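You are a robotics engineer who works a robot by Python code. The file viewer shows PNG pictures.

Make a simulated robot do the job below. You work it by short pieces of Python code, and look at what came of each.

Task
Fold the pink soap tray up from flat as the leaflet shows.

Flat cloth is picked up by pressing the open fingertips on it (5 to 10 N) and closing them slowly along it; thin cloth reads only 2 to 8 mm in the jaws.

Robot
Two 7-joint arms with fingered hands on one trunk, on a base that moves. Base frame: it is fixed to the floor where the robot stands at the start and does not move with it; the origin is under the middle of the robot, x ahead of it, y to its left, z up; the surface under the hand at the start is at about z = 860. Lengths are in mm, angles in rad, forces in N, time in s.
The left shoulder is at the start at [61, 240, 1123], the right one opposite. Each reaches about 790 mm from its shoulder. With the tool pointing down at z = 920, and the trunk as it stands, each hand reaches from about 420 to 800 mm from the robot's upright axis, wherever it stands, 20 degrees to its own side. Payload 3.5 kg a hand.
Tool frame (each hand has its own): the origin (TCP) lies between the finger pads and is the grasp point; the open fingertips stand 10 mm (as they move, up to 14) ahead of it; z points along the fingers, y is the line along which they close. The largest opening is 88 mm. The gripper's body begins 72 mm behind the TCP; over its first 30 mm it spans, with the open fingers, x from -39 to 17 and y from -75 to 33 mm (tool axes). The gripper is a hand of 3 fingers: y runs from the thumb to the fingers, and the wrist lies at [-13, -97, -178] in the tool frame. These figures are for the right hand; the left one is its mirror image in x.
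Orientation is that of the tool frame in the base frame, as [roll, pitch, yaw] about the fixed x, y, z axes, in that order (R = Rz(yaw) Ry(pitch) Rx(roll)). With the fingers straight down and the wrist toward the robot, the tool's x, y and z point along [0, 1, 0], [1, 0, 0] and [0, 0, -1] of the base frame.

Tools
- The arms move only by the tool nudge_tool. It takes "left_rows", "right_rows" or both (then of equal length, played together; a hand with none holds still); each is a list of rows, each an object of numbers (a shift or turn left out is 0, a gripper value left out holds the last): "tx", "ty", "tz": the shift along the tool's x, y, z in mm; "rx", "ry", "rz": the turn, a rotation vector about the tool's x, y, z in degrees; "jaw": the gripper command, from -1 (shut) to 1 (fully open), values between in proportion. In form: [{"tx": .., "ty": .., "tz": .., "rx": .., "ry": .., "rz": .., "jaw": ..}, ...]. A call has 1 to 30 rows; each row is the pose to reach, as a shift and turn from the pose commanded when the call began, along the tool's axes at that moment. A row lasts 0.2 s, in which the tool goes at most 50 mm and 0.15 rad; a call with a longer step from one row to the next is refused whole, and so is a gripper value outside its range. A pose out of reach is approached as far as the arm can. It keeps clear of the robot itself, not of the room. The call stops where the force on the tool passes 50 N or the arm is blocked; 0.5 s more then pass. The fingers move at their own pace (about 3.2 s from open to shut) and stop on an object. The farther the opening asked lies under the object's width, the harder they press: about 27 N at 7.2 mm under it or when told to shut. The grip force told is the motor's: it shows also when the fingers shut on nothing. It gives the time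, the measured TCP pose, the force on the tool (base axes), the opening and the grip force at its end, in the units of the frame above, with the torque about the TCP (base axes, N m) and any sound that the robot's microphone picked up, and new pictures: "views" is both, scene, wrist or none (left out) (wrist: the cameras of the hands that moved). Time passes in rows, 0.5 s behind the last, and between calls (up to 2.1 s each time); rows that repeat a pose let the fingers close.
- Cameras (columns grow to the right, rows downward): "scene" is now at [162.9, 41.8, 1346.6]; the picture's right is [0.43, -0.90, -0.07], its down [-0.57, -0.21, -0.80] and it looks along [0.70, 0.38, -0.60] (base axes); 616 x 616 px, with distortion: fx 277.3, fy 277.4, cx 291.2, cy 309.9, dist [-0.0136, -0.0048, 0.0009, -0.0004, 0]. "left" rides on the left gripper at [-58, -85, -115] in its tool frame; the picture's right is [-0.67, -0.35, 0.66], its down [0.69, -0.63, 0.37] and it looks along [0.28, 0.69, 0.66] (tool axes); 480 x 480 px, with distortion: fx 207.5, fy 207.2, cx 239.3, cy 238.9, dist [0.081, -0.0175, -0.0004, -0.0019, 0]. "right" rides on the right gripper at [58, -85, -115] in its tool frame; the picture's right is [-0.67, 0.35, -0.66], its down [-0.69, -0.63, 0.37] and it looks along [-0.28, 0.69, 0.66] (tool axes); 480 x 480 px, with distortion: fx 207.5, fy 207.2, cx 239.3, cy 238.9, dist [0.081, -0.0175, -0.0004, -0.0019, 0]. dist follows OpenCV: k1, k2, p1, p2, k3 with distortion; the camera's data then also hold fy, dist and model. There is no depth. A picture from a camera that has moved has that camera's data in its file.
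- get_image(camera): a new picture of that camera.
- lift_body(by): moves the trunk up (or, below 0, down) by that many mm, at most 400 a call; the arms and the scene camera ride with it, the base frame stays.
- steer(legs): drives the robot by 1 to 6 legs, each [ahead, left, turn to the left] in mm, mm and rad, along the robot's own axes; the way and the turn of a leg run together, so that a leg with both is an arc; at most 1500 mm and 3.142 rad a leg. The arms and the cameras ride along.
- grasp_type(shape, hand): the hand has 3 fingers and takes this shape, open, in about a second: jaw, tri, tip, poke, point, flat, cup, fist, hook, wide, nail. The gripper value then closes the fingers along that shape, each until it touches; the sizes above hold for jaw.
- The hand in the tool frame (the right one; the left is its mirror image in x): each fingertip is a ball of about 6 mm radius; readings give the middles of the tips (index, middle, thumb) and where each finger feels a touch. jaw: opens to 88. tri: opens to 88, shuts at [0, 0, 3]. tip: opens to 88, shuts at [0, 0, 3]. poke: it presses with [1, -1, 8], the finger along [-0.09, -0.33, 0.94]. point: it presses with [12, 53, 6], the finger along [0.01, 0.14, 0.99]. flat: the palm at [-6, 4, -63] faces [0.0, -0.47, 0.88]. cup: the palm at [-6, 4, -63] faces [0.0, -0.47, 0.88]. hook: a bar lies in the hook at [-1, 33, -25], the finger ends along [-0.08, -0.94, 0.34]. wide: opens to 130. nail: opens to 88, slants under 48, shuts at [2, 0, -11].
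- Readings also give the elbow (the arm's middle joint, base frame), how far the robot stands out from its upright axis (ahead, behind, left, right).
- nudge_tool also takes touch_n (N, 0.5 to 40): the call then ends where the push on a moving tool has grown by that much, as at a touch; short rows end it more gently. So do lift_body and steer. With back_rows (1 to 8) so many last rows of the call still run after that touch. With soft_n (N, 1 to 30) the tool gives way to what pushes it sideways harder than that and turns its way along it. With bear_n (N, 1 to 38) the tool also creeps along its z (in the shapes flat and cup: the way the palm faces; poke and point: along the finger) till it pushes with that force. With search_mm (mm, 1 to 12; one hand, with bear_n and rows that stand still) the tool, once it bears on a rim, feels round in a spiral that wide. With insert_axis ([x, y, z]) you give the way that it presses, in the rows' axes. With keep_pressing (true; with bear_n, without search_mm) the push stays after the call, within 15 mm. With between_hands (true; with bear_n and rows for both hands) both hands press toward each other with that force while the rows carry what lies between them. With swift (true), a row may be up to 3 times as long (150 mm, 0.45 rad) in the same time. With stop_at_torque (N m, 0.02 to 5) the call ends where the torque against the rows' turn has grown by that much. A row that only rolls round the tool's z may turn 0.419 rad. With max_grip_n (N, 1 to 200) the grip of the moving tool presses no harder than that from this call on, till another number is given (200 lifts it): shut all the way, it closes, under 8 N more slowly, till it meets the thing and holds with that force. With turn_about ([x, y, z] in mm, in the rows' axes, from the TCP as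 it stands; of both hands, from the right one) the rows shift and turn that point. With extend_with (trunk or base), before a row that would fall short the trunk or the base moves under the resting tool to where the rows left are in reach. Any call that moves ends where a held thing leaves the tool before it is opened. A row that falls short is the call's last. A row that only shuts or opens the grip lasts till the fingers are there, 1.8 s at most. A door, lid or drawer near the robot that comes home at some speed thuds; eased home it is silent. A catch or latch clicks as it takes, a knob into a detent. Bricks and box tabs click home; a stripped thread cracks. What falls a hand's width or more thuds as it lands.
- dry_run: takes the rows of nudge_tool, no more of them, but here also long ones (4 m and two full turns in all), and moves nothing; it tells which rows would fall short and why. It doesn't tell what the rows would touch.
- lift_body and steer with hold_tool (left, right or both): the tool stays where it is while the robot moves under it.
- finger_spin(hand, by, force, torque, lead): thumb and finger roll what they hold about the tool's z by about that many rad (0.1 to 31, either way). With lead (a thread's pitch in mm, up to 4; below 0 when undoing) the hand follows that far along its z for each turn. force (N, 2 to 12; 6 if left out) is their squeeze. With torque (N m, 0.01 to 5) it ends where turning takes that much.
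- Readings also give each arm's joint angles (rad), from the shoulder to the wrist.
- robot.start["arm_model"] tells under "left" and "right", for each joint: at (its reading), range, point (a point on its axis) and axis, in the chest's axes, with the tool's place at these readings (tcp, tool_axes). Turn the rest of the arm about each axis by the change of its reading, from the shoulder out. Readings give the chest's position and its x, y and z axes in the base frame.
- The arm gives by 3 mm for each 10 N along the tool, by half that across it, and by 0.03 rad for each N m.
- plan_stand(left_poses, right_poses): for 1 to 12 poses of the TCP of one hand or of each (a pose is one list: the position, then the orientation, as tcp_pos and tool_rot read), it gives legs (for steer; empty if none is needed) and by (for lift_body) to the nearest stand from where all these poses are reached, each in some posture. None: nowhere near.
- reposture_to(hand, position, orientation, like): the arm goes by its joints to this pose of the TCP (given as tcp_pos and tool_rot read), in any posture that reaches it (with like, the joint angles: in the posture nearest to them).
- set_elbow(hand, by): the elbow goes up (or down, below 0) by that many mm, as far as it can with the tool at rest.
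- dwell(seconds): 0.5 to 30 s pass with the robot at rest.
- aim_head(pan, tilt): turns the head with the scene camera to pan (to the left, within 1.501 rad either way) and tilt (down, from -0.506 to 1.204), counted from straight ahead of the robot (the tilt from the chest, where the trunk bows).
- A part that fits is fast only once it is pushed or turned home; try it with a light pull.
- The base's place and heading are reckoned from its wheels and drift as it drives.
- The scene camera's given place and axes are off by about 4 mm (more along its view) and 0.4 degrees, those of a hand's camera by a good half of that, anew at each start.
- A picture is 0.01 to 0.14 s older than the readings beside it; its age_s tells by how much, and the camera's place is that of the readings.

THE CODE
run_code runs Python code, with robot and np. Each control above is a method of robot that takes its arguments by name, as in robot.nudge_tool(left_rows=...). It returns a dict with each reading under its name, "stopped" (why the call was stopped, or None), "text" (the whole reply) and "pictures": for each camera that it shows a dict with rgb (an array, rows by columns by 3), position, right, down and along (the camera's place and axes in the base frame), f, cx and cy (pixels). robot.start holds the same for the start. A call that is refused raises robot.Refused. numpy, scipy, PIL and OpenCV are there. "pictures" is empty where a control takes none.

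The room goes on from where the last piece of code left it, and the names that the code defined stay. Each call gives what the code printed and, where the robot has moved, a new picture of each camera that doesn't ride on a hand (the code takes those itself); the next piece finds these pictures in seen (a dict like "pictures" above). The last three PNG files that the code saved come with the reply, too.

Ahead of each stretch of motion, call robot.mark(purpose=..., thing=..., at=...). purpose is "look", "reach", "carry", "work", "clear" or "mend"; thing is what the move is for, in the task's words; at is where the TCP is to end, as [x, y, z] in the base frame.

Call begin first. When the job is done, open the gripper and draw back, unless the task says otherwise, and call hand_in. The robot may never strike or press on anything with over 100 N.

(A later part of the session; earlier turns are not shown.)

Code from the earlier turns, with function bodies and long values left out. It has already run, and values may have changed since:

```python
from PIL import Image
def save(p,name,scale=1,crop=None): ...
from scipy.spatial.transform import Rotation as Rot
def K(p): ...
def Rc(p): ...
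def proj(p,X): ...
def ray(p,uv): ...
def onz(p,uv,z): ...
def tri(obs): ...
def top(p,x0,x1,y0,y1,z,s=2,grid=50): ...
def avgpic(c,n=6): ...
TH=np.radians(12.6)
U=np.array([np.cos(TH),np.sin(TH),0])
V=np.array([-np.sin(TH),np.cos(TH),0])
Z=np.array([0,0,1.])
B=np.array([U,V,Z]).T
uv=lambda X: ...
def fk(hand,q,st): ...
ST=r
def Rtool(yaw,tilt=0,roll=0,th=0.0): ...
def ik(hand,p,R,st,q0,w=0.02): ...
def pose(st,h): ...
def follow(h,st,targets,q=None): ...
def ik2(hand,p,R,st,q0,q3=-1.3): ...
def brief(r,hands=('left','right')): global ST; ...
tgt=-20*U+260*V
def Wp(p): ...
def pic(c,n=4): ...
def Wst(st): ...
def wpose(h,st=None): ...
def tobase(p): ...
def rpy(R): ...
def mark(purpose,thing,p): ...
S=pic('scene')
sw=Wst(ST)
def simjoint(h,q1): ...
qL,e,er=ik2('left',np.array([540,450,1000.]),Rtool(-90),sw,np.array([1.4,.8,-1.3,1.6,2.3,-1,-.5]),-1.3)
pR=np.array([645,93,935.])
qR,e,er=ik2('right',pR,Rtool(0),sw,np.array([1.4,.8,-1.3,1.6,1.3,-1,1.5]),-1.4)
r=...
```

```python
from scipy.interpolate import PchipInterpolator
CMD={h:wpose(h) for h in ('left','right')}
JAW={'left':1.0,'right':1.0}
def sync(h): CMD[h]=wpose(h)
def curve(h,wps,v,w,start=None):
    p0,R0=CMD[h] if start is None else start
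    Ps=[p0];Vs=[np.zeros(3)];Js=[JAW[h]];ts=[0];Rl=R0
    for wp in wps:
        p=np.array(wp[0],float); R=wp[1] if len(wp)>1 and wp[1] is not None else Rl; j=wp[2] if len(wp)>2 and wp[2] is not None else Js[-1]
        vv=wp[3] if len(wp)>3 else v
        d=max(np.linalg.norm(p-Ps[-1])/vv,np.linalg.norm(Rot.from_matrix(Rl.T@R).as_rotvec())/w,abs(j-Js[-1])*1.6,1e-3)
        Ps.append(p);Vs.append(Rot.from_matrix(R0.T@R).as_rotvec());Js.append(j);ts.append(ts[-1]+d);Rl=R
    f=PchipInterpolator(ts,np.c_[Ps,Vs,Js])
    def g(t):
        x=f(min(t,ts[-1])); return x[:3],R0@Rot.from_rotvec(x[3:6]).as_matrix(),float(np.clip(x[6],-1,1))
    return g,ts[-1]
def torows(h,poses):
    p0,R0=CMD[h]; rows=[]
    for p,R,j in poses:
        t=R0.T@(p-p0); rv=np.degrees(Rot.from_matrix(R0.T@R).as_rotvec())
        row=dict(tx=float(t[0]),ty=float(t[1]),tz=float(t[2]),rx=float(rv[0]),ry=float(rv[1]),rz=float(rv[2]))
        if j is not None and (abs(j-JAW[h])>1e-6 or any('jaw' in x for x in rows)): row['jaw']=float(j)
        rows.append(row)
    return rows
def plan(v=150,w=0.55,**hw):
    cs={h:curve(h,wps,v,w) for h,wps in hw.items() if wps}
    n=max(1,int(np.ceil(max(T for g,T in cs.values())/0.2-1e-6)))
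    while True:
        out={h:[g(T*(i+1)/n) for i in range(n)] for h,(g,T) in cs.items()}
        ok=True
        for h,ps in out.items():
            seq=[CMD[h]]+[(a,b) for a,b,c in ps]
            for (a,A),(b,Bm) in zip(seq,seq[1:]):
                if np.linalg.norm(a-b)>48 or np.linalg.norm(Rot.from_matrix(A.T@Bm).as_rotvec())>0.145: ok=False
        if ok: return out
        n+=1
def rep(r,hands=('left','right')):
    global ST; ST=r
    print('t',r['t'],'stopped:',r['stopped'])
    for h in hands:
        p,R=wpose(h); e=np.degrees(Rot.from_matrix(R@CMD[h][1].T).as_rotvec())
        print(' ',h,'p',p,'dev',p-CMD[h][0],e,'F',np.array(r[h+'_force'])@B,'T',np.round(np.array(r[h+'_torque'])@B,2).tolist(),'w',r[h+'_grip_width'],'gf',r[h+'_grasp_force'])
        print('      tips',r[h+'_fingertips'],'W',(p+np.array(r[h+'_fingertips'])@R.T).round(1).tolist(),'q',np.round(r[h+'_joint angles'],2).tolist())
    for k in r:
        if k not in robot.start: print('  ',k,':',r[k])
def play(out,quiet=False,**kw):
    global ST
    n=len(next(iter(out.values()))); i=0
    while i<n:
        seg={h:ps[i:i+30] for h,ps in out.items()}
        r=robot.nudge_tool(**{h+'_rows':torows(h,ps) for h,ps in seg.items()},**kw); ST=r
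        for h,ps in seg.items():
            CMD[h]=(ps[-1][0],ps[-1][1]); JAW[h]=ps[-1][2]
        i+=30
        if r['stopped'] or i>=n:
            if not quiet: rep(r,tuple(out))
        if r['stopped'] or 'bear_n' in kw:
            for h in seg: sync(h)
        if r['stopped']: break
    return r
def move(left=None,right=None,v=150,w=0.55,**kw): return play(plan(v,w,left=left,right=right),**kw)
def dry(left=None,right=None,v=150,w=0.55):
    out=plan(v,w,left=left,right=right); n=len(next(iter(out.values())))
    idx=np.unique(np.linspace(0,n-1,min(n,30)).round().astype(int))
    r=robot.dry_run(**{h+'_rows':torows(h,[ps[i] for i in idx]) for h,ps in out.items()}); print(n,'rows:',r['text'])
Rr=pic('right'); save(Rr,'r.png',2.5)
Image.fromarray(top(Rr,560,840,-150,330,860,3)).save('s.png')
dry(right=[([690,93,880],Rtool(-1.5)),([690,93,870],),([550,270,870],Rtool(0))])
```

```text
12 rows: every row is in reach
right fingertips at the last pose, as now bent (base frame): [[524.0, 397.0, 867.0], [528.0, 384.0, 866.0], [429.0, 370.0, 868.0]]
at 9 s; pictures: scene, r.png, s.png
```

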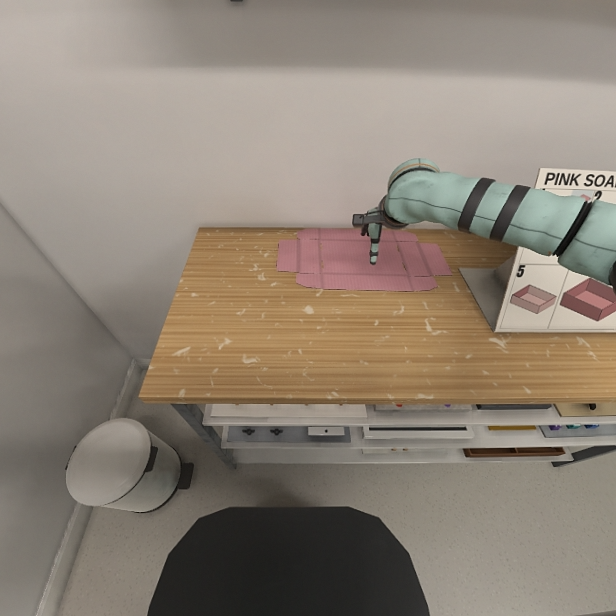

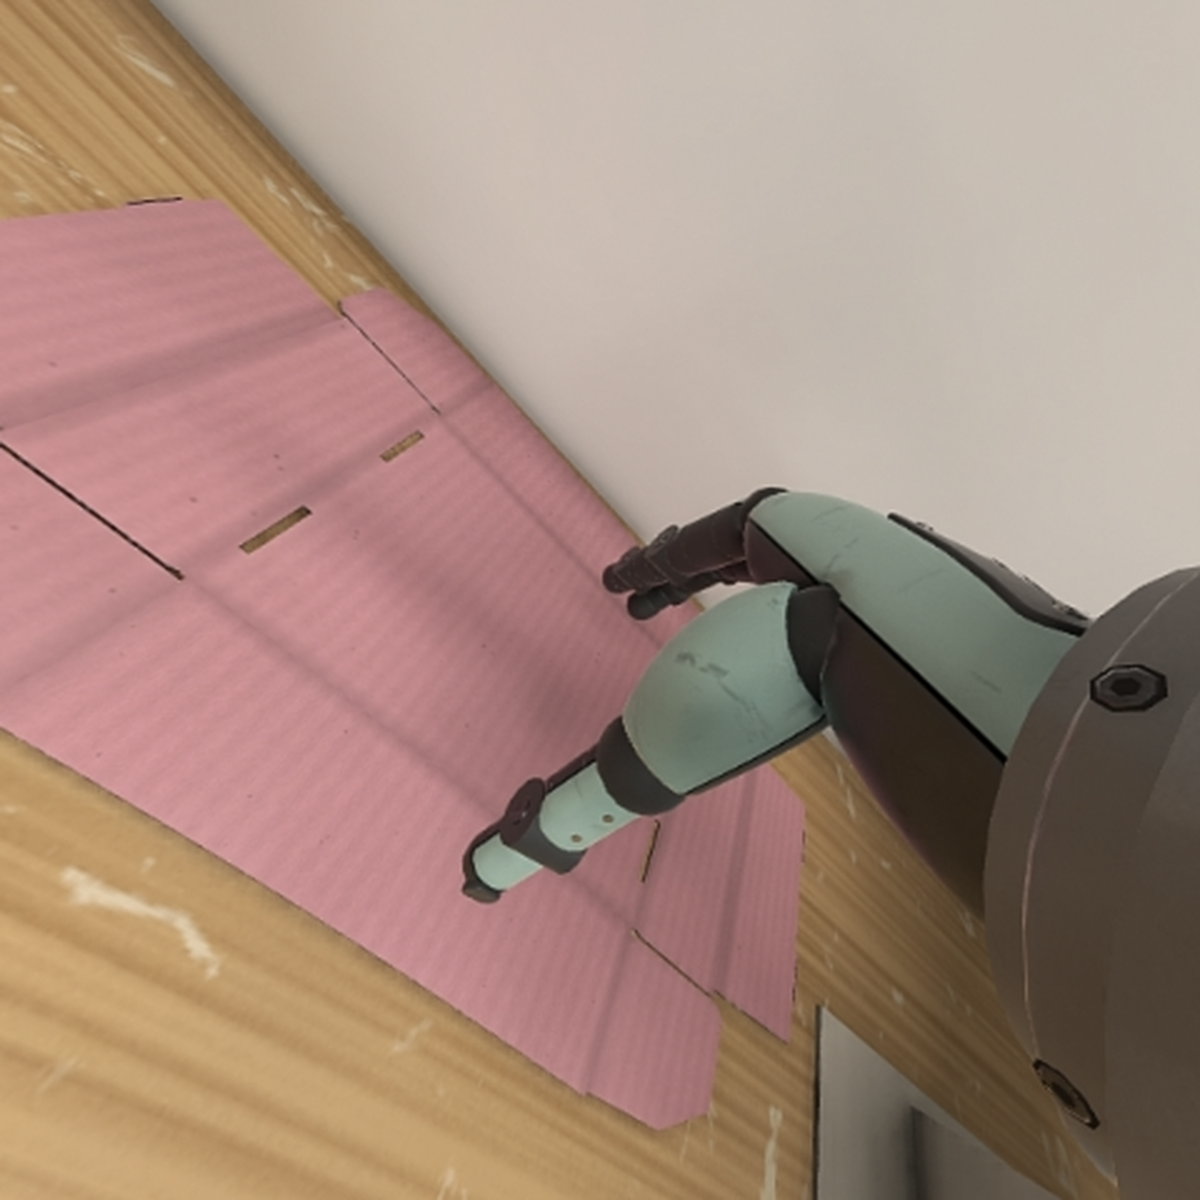

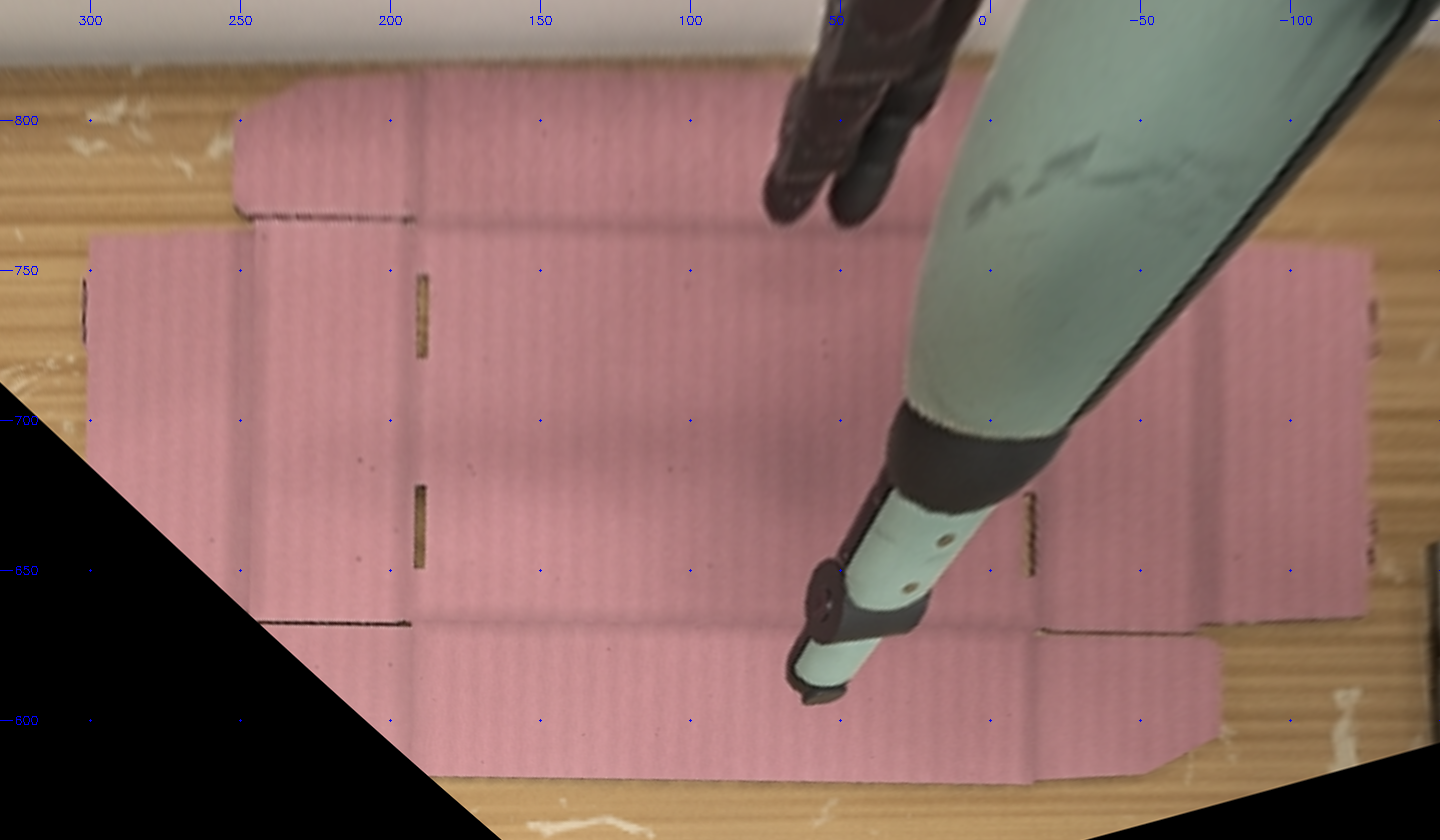

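```python
mark('reach','pink soap tray',[690,88,870])
r=move(right=[([682,89,905],Rtool(-1,0.7)),([690,88,882],)],v=120)
r=move(right=[([690,88,862],)],v=15,touch_n=4)
print(r['text'])
```

```text
t 10.9 stopped: None
  right p [690.2  86.3 881.9] dev [ 0.2 -1.7 -0.1] [-0.5 -0.1  0.3] F [-0.3 -0.1  0.8] T [0.0, 0.0, 0.04] w 87.9 gf 0.1
      tips [[4.9, 49.1, 2.4], [-9.0, 49.4, 3.4], [0.5, -50.7, 1.1]] W [[739.3, 90.6, 880.2], [739.5, 76.7, 879.3], [639.5, 87.5, 880.1]] q [1.52, 0.76, -1.38, 1.1, 1.37, -1.06, 1.17]
   right joints allow a turn about the tool's z of : [1.047, -0.873]
t 12.7 stopped: stopped in row 6 (right hand): the force on the tool changed by as much as was asked; the commanded pose now lies on the row's line, as far along as the tool got
  right p [689.8  86.7 870.9] dev [-0.2 -1.3  8.9] [-0.5 -0.2  0.3] F [ 0.8 -0.3  1.2] T [-0.04, -0.05, 0.01] w 87.9 gf 0.1
      tips [[4.9, 49.1, 2.4], [-9.0, 49.4, 3.4], [0.5, -50.7, 1.1]] W [[739.0, 91.0, 869.3], [739.2, 77.1, 868.4], [639.2, 87.8, 869.0]] q [1.5, 0.74, -1.38, 1.08, 1.35, -1.04, 1.17]
   right_touch : [None, [-5.7, 53.2, 9.8], None]
   right joints allow a turn about the tool's z of : [1.047, -0.873]
   stopped in row 6 (right hand) : the force on the tool changed by as much as was asked; the commanded pose now lies on the row's line, as far along as the tool got
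t: 12.7
left_tcp_pos: [226.1, 725.3, 1172.0]
left_tool_rot: [3.141, 0.002, 1.804]
left_force: [-0.2, -0.2, -0.7]
left_torque: [0.01, -0.01, 0.01]
left_grip_width: 87.7
left_grasp_force: 0.0
left_shape: jaw
left_fingertips: [[-5.2, 49.4, 1.9], [9.0, 50.3, 3.7], [-0.3, -50.1, 1.3]]
left_joint angles: [0.112, 1.768, 0.747, 1.981, 2.304, -1.885, 1.169]
left_elbow: [-105.0, 789.1, 1197.2]
right_tcp_pos: [654.3, 235.1, 870.9]
right_tool_rot: [3.125, 0.008, 1.778]
right_force: [0.8, -0.1, 1.2]
right_torque: [-0.03, -0.06, 0.01]
right_grip_width: 87.9
right_grasp_force: 0.1
right_shape: jaw
right_fingertips: [[4.9, 49.1, 2.4], [-9.0, 49.4, 3.4], [0.5, -50.7, 1.1]]
right_touch: [-, [-5.7, 53.2, 9.8], -]
right_joint angles: [1.501, 0.744, -1.382, 1.079, 1.347, -1.042, 1.171]
right_elbow: [353.5, 7.5, 1103.9]
right joints allow a turn about the tool's z of: [1.047, -0.873]
trunk travel left (down, up): [-206.0, 249.0]
robot x, y, heading: [-79.2, 255.0, 0.233]
stands out: [773.0, 260.0, 601.0, 407.0]
chest position: [-55.0, 258.3, 1127.7]
chest axes: [[0.9598, 0.2256, -0.1669], [-0.2289, 0.9734, -0.0009], [0.1622, 0.0391, 0.986]]
head pan, tilt: [0.0, 0.721]
stopped in row 6 (right hand): the force on the tool changed by as much as was asked; the commanded pose now lies on the row's line, as far along as the tool got
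at 13 s; pictures: scene
```

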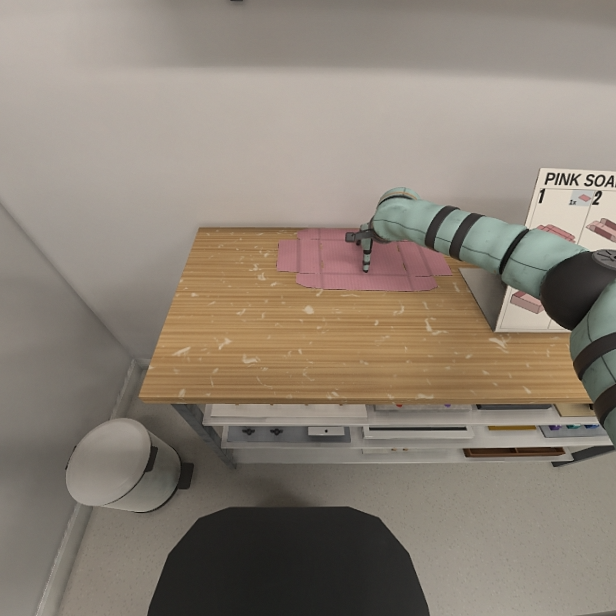

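```python
mark('carry','pink soap tray',[552,270,870])
p,R=CMD['right']; R=Rtool(-1,0.5)
d=np.array([552,270,p[2]])-p
r=move(right=[(p,R,None),(p+d*0.003,R,None,1.0),(p+d*0.2,R)],v=60,bear_n=6,keep_pressing=True)
S=pic('scene'); Image.fromarray(top(S,400,850,-200,560,861,1.8)).save('s.png')
```

```text
t 14.8 stopped: None
  right p [662.9 123.  870.5] dev [ 0.6 -0.4 -0.4] [-0.2 -0.3  0.2] F [ 1.1 -1.3  5.3] T [-0.08, -0.29, -0.07] w 87.7 gf 0.0
      tips [[4.9, 49.1, 2.4], [-9.0, 49.4, 3.4], [0.5, -50.7, 1.1]] W [[712.1, 127.1, 868.8], [712.2, 113.2, 867.8], [612.2, 124.2, 868.7]] q [1.51, 0.74, -1.4, 1.23, 1.28, -1.13, 1.37]
   right_still pressing with : 6
   right_touch : [None, [-8.7, 51.9, 9.3], None]
   right joints allow a turn about the tool's z of : [1.222, -1.222]
at 15 s; pictures: scene, s.png
```

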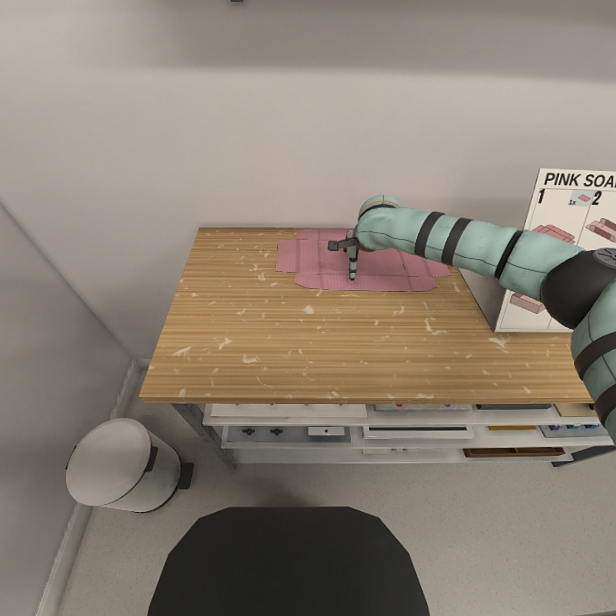

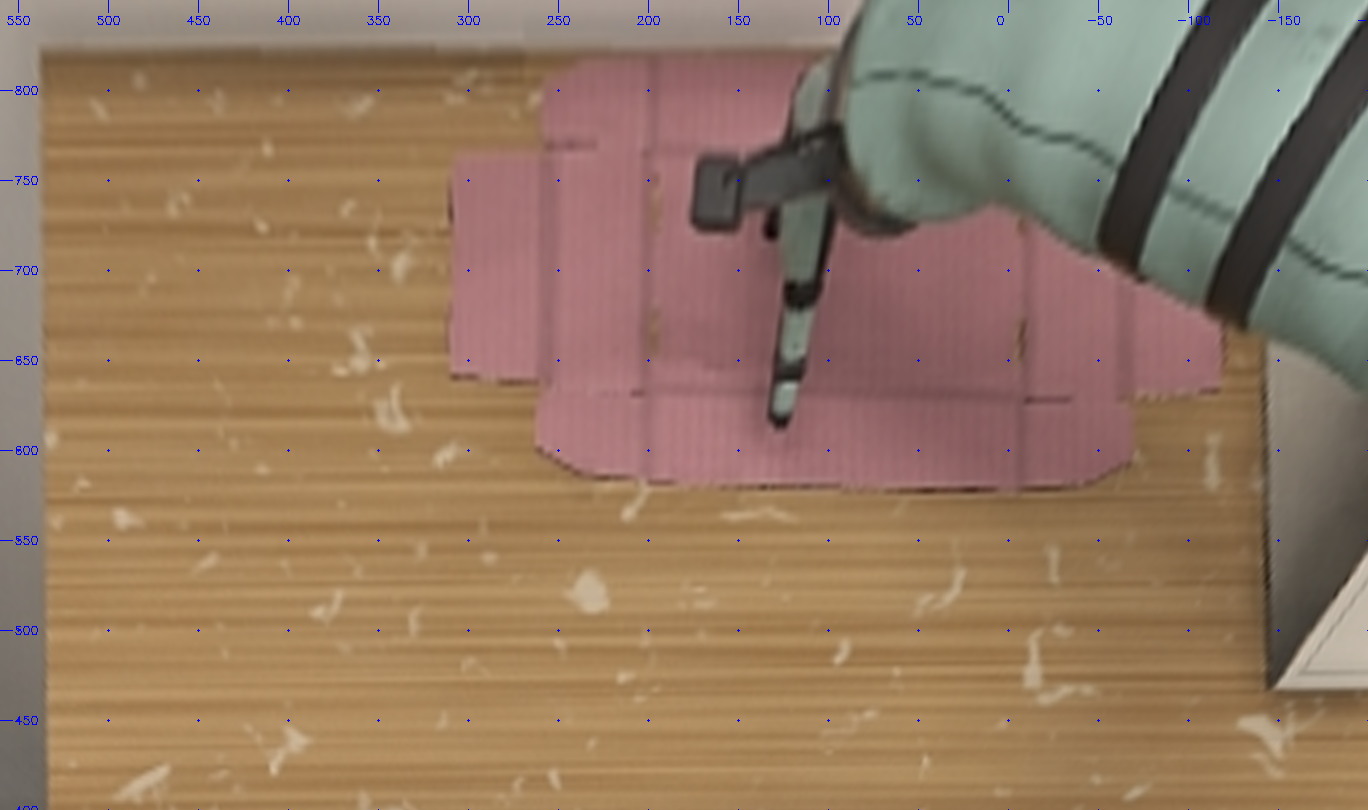

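```python
mark('mend','pink soap tray',[670,120,857])
r=robot.grasp_type(shape='wide',hand='right'); rep(r,('right',)); sync('right')
```

```text
t 15.7 stopped: None
  right p [661.9 123.  867.5] dev [-1.  0. -3.] [0.1 0.6 0.1] F [-0.6  0.6  0. ] T [-0.02, -0.02, 0.0] w 129.2 gf 0.1
      tips [[5.1, 68.8, -12.4], [-9.3, 70.2, -11.0], [-0.5, -71.1, -12.2]] W [[730.7, 127.1, 880.2], [731.9, 112.7, 878.8], [590.7, 123.5, 879.4]] q [1.51, 0.74, -1.4, 1.23, 1.3, -1.13, 1.36]
at 16 s; pictures: scene
```

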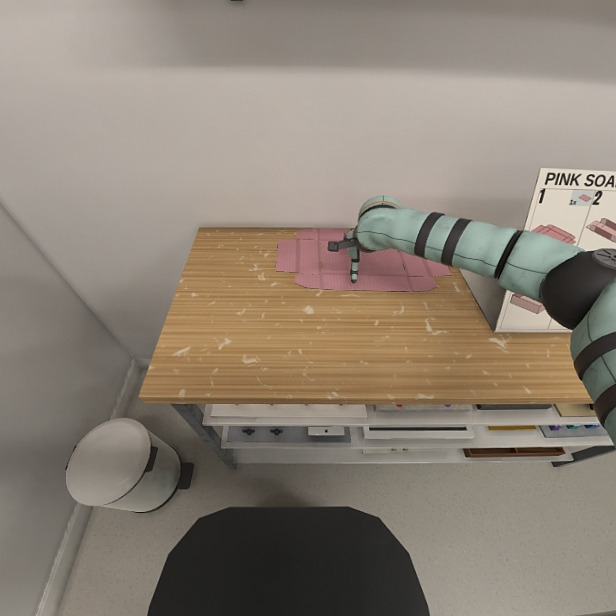

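```python
R=Rtool(-1,0.5)
r=move(right=[([668,122,861],R),([668,122,850],R)],v=15,touch_n=4)
mark('carry','pink soap tray',[532,300,856])
p,_=CMD['right']
d=np.array([532,300,p[2]])-p
r=move(right=[(p+d*0.003,R,None,1.0),(p+d*0.13,R)],v=50,bear_n=6,keep_pressing=True)
S=pic('scene'); Image.fromarray(top(S,400,850,-200,560,861,1.8)).save('s.png')
```

```text
t 17.8 stopped: stopped in row 7 (right hand): the force on the tool changed by as much as was asked; the commanded pose now lies on the row's line, as far along as the tool got
  right p [668.3 122.7 855.6] dev [0.3 0.7 5.6] [ 0.6 -0.1 -0.2] F [-0.1  1.   1.4] T [-0.02, -0.05, -0.02] w 129.6 gf 0.0
      tips [[5.0, 70.1, -13.1], [-8.8, 72.2, -11.8], [-0.1, -70.9, -12.9]] W [[738.3, 126.1, 869.5], [740.1, 112.3, 868.1], [597.2, 123.9, 867.7]] q [1.48, 0.71, -1.39, 1.18, 1.27, -1.09, 1.35]
   right_touch : [None, [-9.4, 74.5, -6.2], [0.5, -71.1, -6.8]]
   right joints allow a turn about the tool's z of : [1.047, -1.222]
   stopped in row 7 (right hand) : the force on the tool changed by as much as was asked; the commanded pose now lies on the row's line, as far along as the tool got
t 19.7 stopped: None
  right p [651.7 144.2 855.6] dev [ 1.1 -1.5  0. ] [-0.5 -0.3 -0.1] F [ 0.2 -2.7  7. ] T [-0.03, -0.19, 0.0] w 129.7 gf 0.1
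      tips [[5.0, 70.1, -13.1], [-9.8, 72.5, -11.2], [-0.1, -70.9, -12.9]] W [[721.7, 148.0, 869.6], [723.8, 133.1, 867.9], [580.6, 145.6, 867.5]] q [1.49, 0.7, -1.4, 1.26, 1.24, -1.16, 1.46]
   right_still pressing with : 6
   right_touch : [None, [-7.9, 75.2, -5.9], [0.1, -71.5, -8.5]]
   right joints allow a turn about the tool's z of : [1.222, -1.396]
at 20 s; pictures: scene, s.png
```

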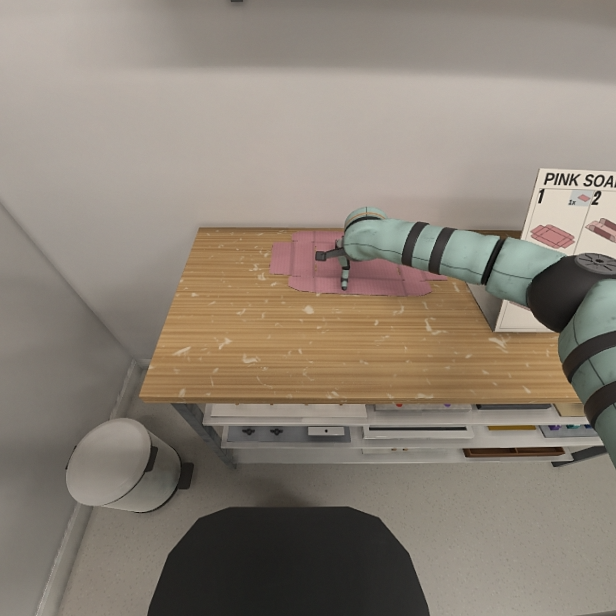

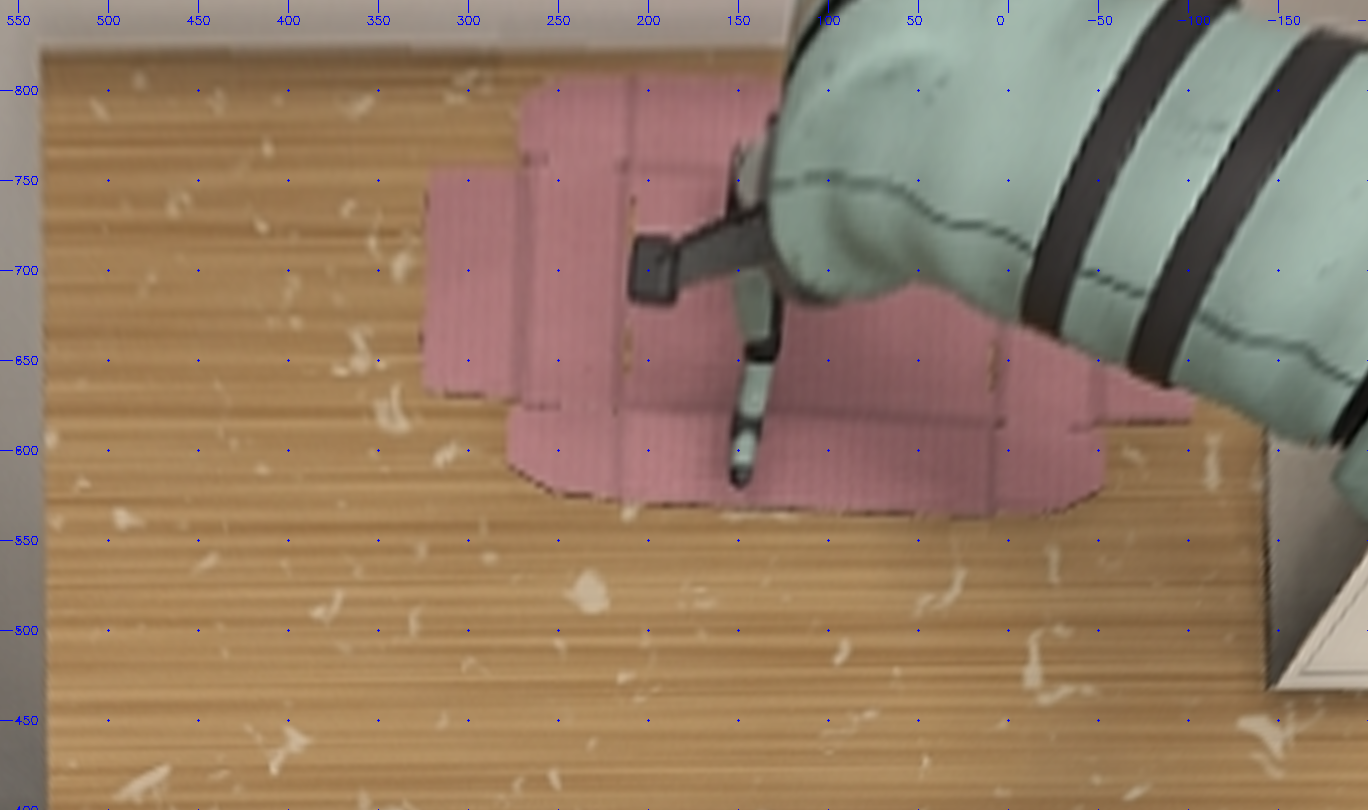

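```python
p,_=CMD['right']; R=Rtool(0,0.6)
r=move(right=[([600,210,p[2]],R)],v=60,bear_n=6,keep_pressing=True)
S=pic('scene'); Image.fromarray(top(S,400,850,-200,560,861,1.8)).save('s.png')
```

```text
t 21.6 stopped: None
  right p [600.6 211.  855.9] dev [0.6 1.  0.3] [ 0.1 -0.3 -0.1] F [ 1.4 -1.2  6.9] T [-0.04, -0.2, -0.06] w 130.2 gf 0.0
      tips [[5.0, 70.1, -13.1], [-9.0, 70.3, -10.8], [0.2, -70.3, -12.4]] W [[670.5, 215.8, 870.1], [670.7, 201.8, 867.8], [530.1, 211.3, 867.2]] q [1.51, 0.65, -1.41, 1.45, 1.2, -1.34, 1.73]
   right_still pressing with : 6
   right_touch : [None, [-8.7, 74.3, -4.9], [-0.1, -71.1, -7.5]]
   right joints allow a turn about the tool's z of : [1.396, -1.745]
at 22 s; pictures: scene, s.png
```

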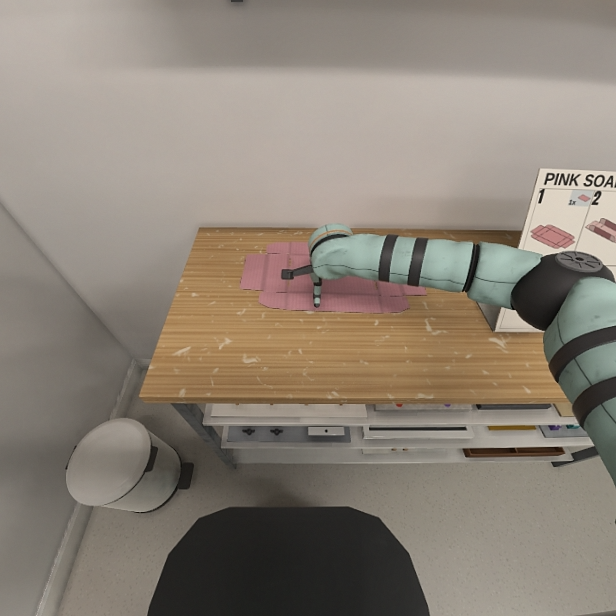

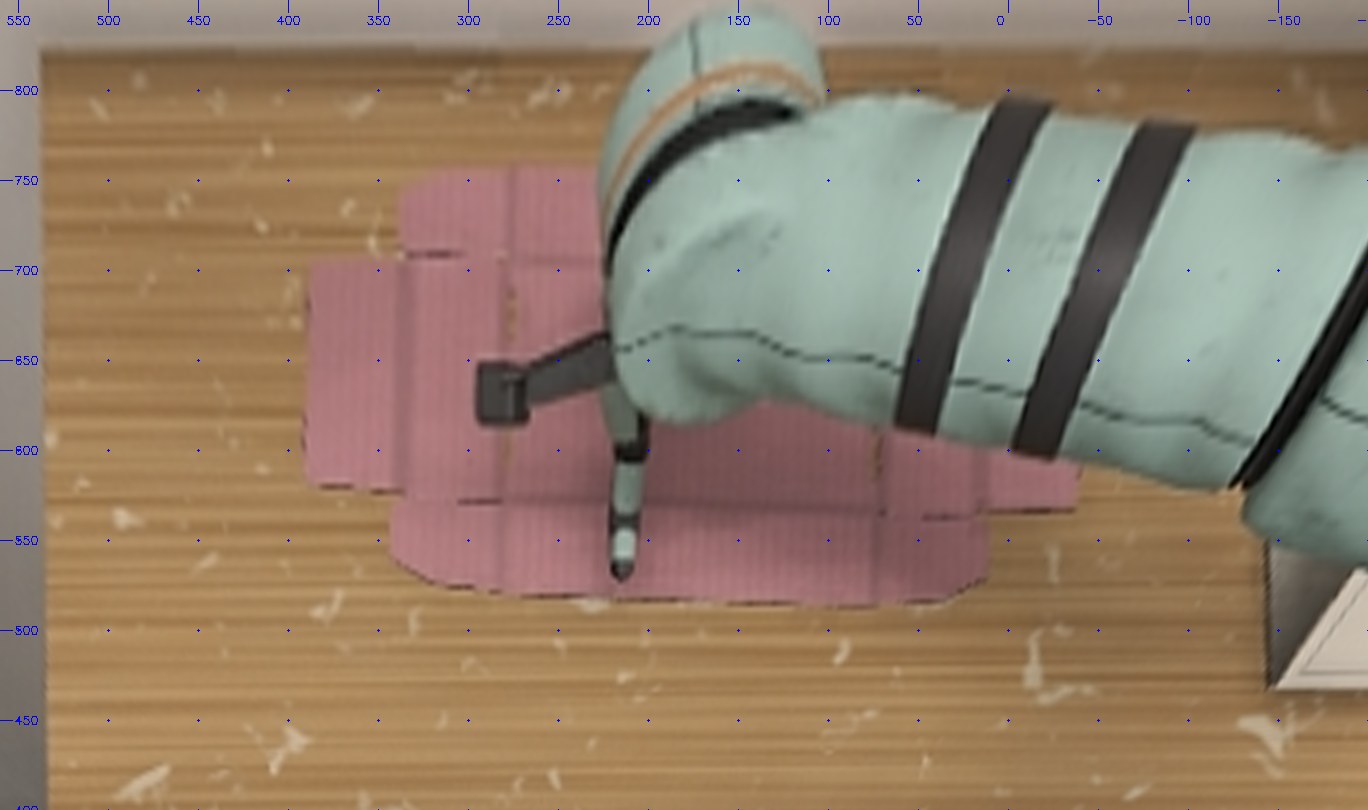

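```python
p,_=CMD['right']; R=Rtool(2,0.6)
mark('carry','pink soap tray',[527,306,856])
r=move(right=[([527,306,p[2]],R)],v=70,bear_n=6)
S=pic('scene'); Image.fromarray(top(S,400,850,-200,560,861,1.8)).save('s.png')
Rr=pic('right'); Image.fromarray(top(Rr,420,700,30,510,861.5,3)).save('r.png')
```

```text
t 23.9 stopped: None
  right p [525.6 305.6 855.1] dev [-1.4 -0.4 -0.8] [-0.1 -0.  -0.2] F [ 0.8 -2.1  5.9] T [0.01, -0.46, -0.11] w 130.2 gf 0.0
      tips [[5.0, 70.1, -13.1], [-10.4, 72.1, -12.2], [0.1, -71.1, -13.3]] W [[595.4, 312.8, 868.9], [597.9, 297.5, 868.1], [454.4, 303.5, 867.6]] q [1.55, 0.45, -1.44, 1.56, 1.23, -1.58, 2.03]
   right_touch : [None, [-8.0, 74.8, -6.3], None]
   right joints allow a turn about the tool's z of : [1.222, -2.269]
at 24 s; pictures: scene, s.png, r.png
```

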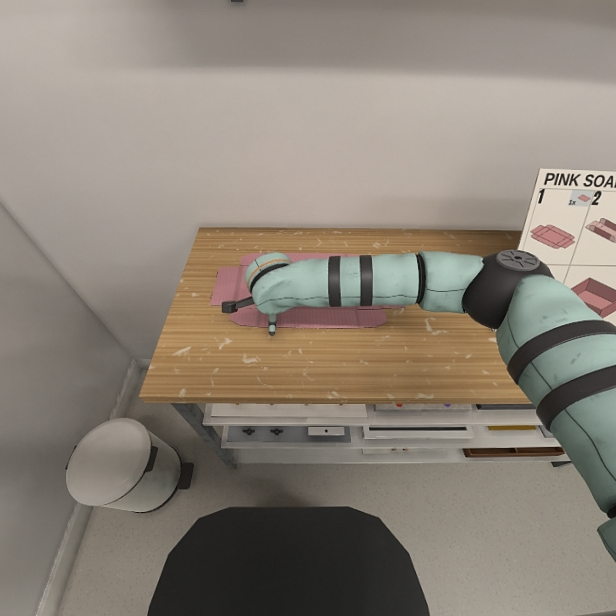

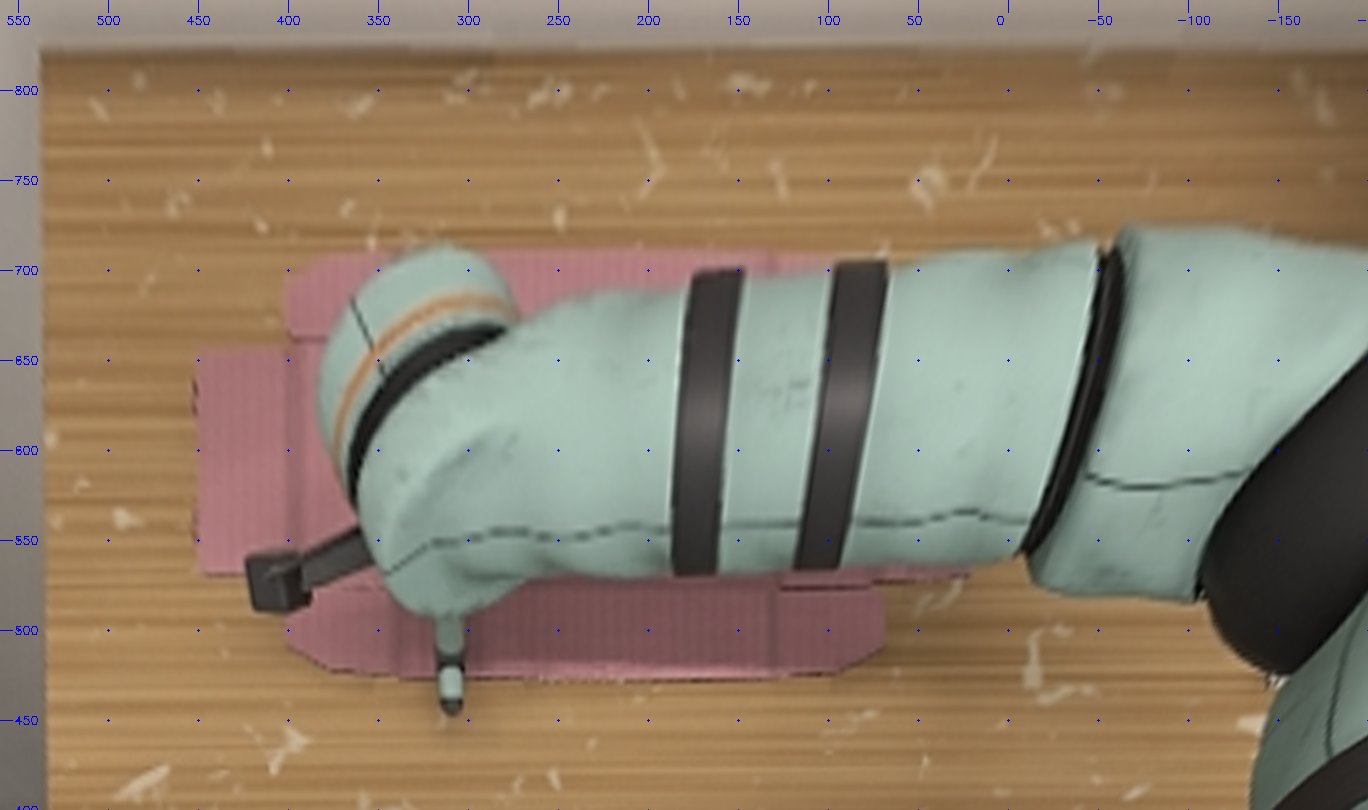

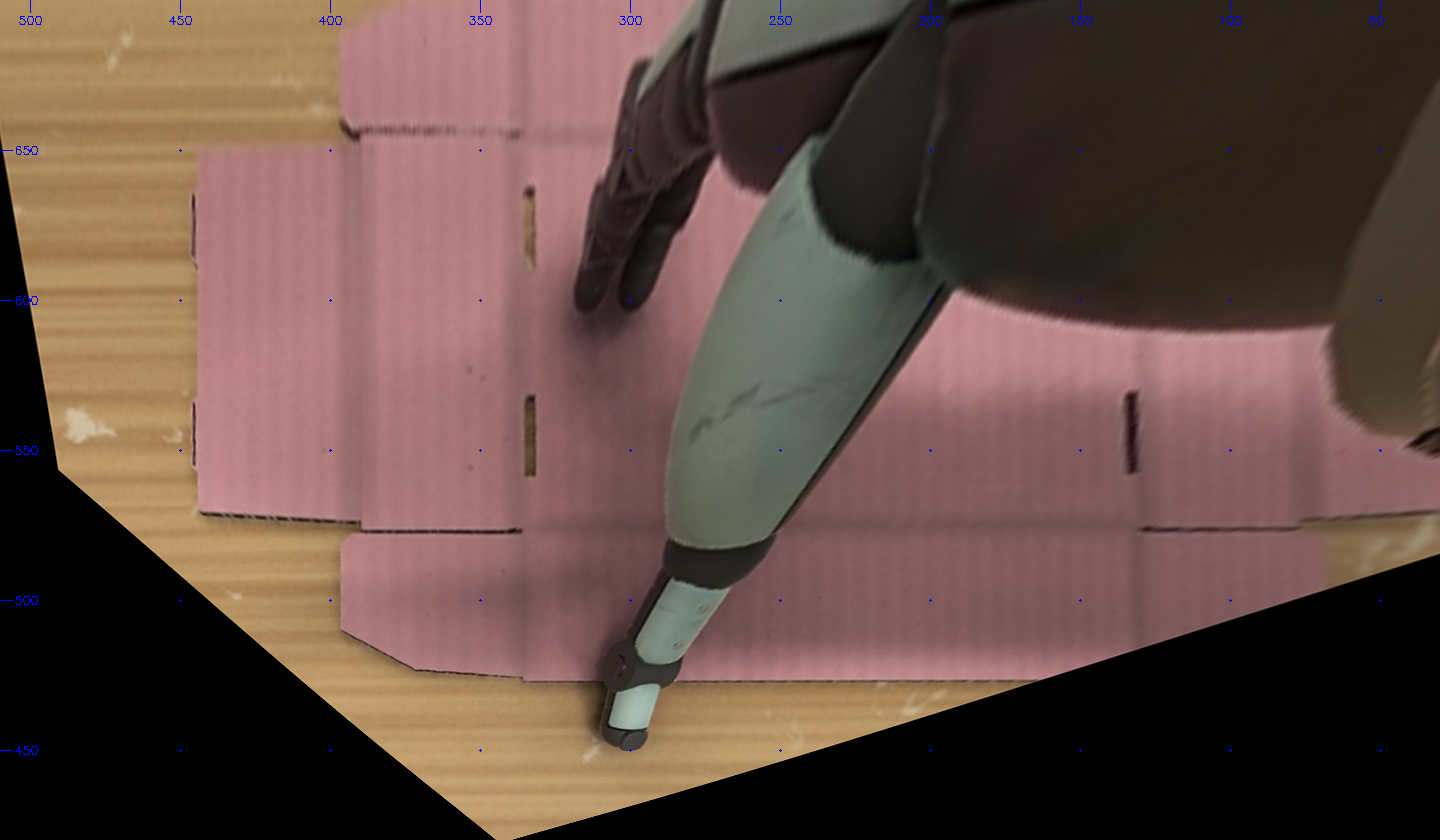

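```python
C0=np.array([590.,233.,0])
mark('reach','near long wall of the tray',[470,175,895])
CMD['right']=(CMD['right'][0]-[0,0,1.8],CMD['right'][1])
r=move(right=[([522,300,880],Rtool(2,1)),([470,175,900],Rtool(0,10))],v=150)
r=robot.grasp_type(shape='nail',hand='right'); rep(r,('right',)); JAW['right']=1.0
sw=Wst(ST); pL=np.array([588,345,925.])
qL,e,er=ik2('left',pL,Rtool(-90),sw,np.array([1.4,.8,-1.3,1.6,2.3,-1,-.5]),-1.2); print(qL,e,er); simjoint('left',qL)
```

```text
t 26.2 stopped: None
  right p [472.1 174.1 899.2] dev [ 2.1 -0.9 -0.8] [0.1 1.  0.5] F [-0.9  0.5 -0.6] T [-0.01, 0.03, -0.01] w 129.7 gf 0.1
      tips [[5.0, 70.1, -13.1], [-9.1, 71.0, -11.0], [0.1, -71.1, -13.3]] W [[539.3, 179.7, 923.1], [540.6, 165.6, 921.1], [399.8, 173.5, 901.2]] q [1.5, 0.93, -1.45, 2.19, 1.12, -1.74, 2.27]
   right joints allow a turn about the tool's z of : [0.524, -1.047]
t 27.1 stopped: None
  right p [472.3 174.2 899.1] dev [ 2.3 -0.8 -0.9] [0.1 1.  0.5] F [ 0.4 -0.6  0.1] T [-0.05, -0.02, -0.04] w 81.6 gf 0.0
      tips [[0.2, 50.3, 1.1], [-7.9, -3.4, -38.0], [2.0, -51.2, 0.8]] W [[522.1, 174.8, 905.9], [463.1, 166.1, 936.1], [421.8, 175.7, 890.3]] q [1.5, 0.93, -1.45, 2.19, 1.12, -1.74, 2.27]
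[ 1.5  0.7 -1.2  1.   2.5 -1.4 -0.7] 0.00033567236054242113 0.0005153515729292388
0.0 [ 375.9  656.4 1174.6] z [   0.   -0. -100.] cam [ 291.4  597.5 1289.5] el [  70.9  794.2 1198.5] wr [ 278.4  668.1 1352.2]
0.1 [ 394.1  673.1 1147.6] z [ -3. -11. -99.] cam [ 308.7  635.8 1270.5] el [  82.   799.9 1164.9] wr [ 304.5  714.  1324.9]
0.2 [ 417.7  675.8 1115.1] z [ -7. -21. -97.] cam [ 331.1  662.1 1242.1] el [ 101.7  799.8 1132.9] wr [ 337.4  745.5 1287.8]
0.3 [ 445.6  663.1 1080.2] z [-10. -29. -95.] cam [ 358.9  673.2 1207.5] el [ 129.   793.2 1104.8] wr [ 377.1  758.7 1245.5]
0.4 [ 475.5  635.2 1046. ] z [-14. -34. -93.] cam [ 390.5  667.5 1170.8] el [ 162.   779.9 1082.7] wr [ 421.4  751.7 1203.1]
0.5 [ 504.4  594.  1014.7] z [-18. -35. -92.] cam [ 423.3  645.6 1135.5] el [ 198.6  759.8 1068. ] wr [ 466.8  725.1 1165. ]
0.6 [529.5 543.2 987.6] z [-20. -34. -92.] cam [ 454.   610.1 1104.3] el [ 236.2  733.4 1061.6] wr [ 509.3  681.7 1134.4]
0.7 [549.3 487.8 964.8] z [-20. -29. -94.] cam [ 480.2  565.7 1078.7] el [ 272.3  701.2 1063.7] wr [ 545.3  626.4 1112.9]
0.8 [564.  433.2 946.3] z [-18. -21. -96.] cam [ 500.8  517.7 1059. ] el [ 304.5  664.2 1073.8] wr [ 572.6  564.5 1100.7]
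0.9 [575.7 384.5 932.5] z [-11. -11. -99.] cam [ 516.7  471.1 1045.8] el [ 330.7  623.6 1090.9] wr [ 590.7  501.6 1097.5]
1.0 [588. 345. 925.] z [   0.   -0. -100.] cam [ 530.  430. 1040.] el [ 349.4  580.7 1113.5] wr [ 600.7  441.9 1102.8]
at 27 s; pictures: scene
```

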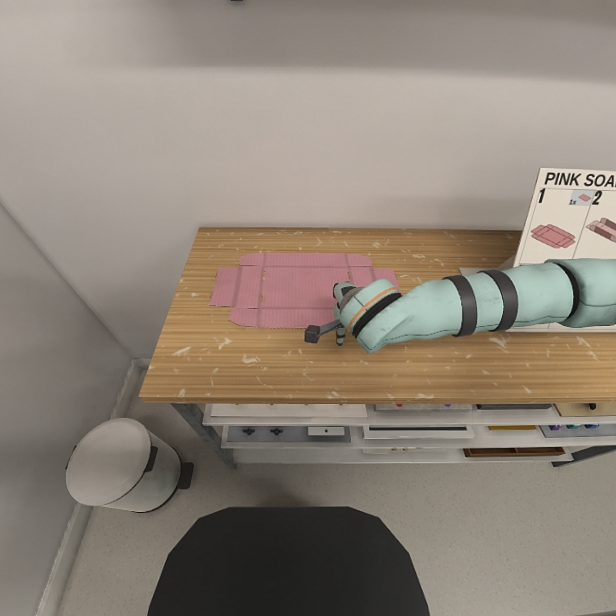

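```python
mark('reach','floor of the tray',[588,328,871])
r=robot.reposture_to(hand='left',position=tobase(pL),orientation=rpy(Rtool(-90)),like=qL.tolist()); CMD['left']=(pL,Rtool(-90)); rep(r)
r=move(left=[([588,330,895],Rtool(-90,0.5)),([588,328,879],)],v=110)
r=move(left=[([588,328,865],)],v=15,touch_n=4)
L=pic('left'); save(L,'l.png',2.5)
```

```text
t 30.5 stopped: None
  left p [587.5 345.7 923.9] dev [-0.5  0.7 -1.1] [0.2 0.2 0.2] F [0.7 1.  0.2] T [-0.02, -0.02, -0.02] w 87.7 gf 0.0
      tips [[-5.2, 49.4, 1.9], [9.0, 50.3, 3.7], [-0.3, -50.1, 1.3]] W [[582.4, 296.3, 921.8], [596.6, 295.4, 920.0], [587.0, 395.8, 922.8]] q [1.51, 0.67, -1.13, 1.01, 2.4, -1.44, -0.63]
  right p [471.5 174.2 898.9] dev [ 1.5 -0.8 -1.1] [0.2 1.  0.5] F [-0.   1.3  1.3] T [0.01, -0.0, 0.02] w 82.0 gf 0.0
      tips [[0.6, 49.5, 2.6], [-7.5, -3.9, -38.0], [-0.3, -49.7, 0.8]] W [[520.8, 175.3, 904.1], [461.8, 166.5, 935.8], [422.5, 173.5, 890.4]] q [1.5, 0.93, -1.45, 2.2, 1.12, -1.74, 2.28]
t 31.5 stopped: None
  left p [586.7 328.3 879.2] dev [-1.3  0.3  0.2] [0.1 0.2 0.2] F [0.  0.1 0.5] T [-0.03, 0.02, 0.05] w 87.7 gf 0.1
      tips [[-5.2, 49.4, 1.9], [9.0, 50.3, 3.7], [-0.3, -50.1, 1.3]] W [[581.6, 278.9, 877.6], [595.8, 278.0, 875.8], [586.1, 378.4, 877.6]] q [1.44, 0.59, -1.13, 0.96, 2.33, -1.37, -0.7]
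   left joints allow a turn about the tool's z of : [0.349, -3.142]
t 33.1 stopped: stopped in row 5 (left hand): the force on the tool changed by as much as was asked; the commanded pose now lies on the row's line, as far along as the tool got
  left p [589.  327.6 871. ] dev [ 1.  -0.4  6. ] [0.  0.1 0.2] F [0.3 0.2 1.3] T [-0.0, -0.01, 0.02] w 87.7 gf 0.0
      tips [[-5.2, 49.4, 1.9], [9.0, 50.3, 3.7], [-0.3, -50.1, 1.3]] W [[584.0, 278.2, 869.5], [598.3, 277.3, 867.7], [588.5, 377.7, 869.3]] q [1.43, 0.58, -1.12, 0.93, 2.33, -1.37, -0.72]
   left_touch : [None, [8.3, 52.7, 9.4], None]
   left joints allow a turn about the tool's z of : [0.349, -3.142]
   stopped in row 5 (left hand) : the force on the tool changed by as much as was asked; the commanded pose now lies on the row's line, as far along as the tool got
at 34 s; pictures: scene, l.png
```

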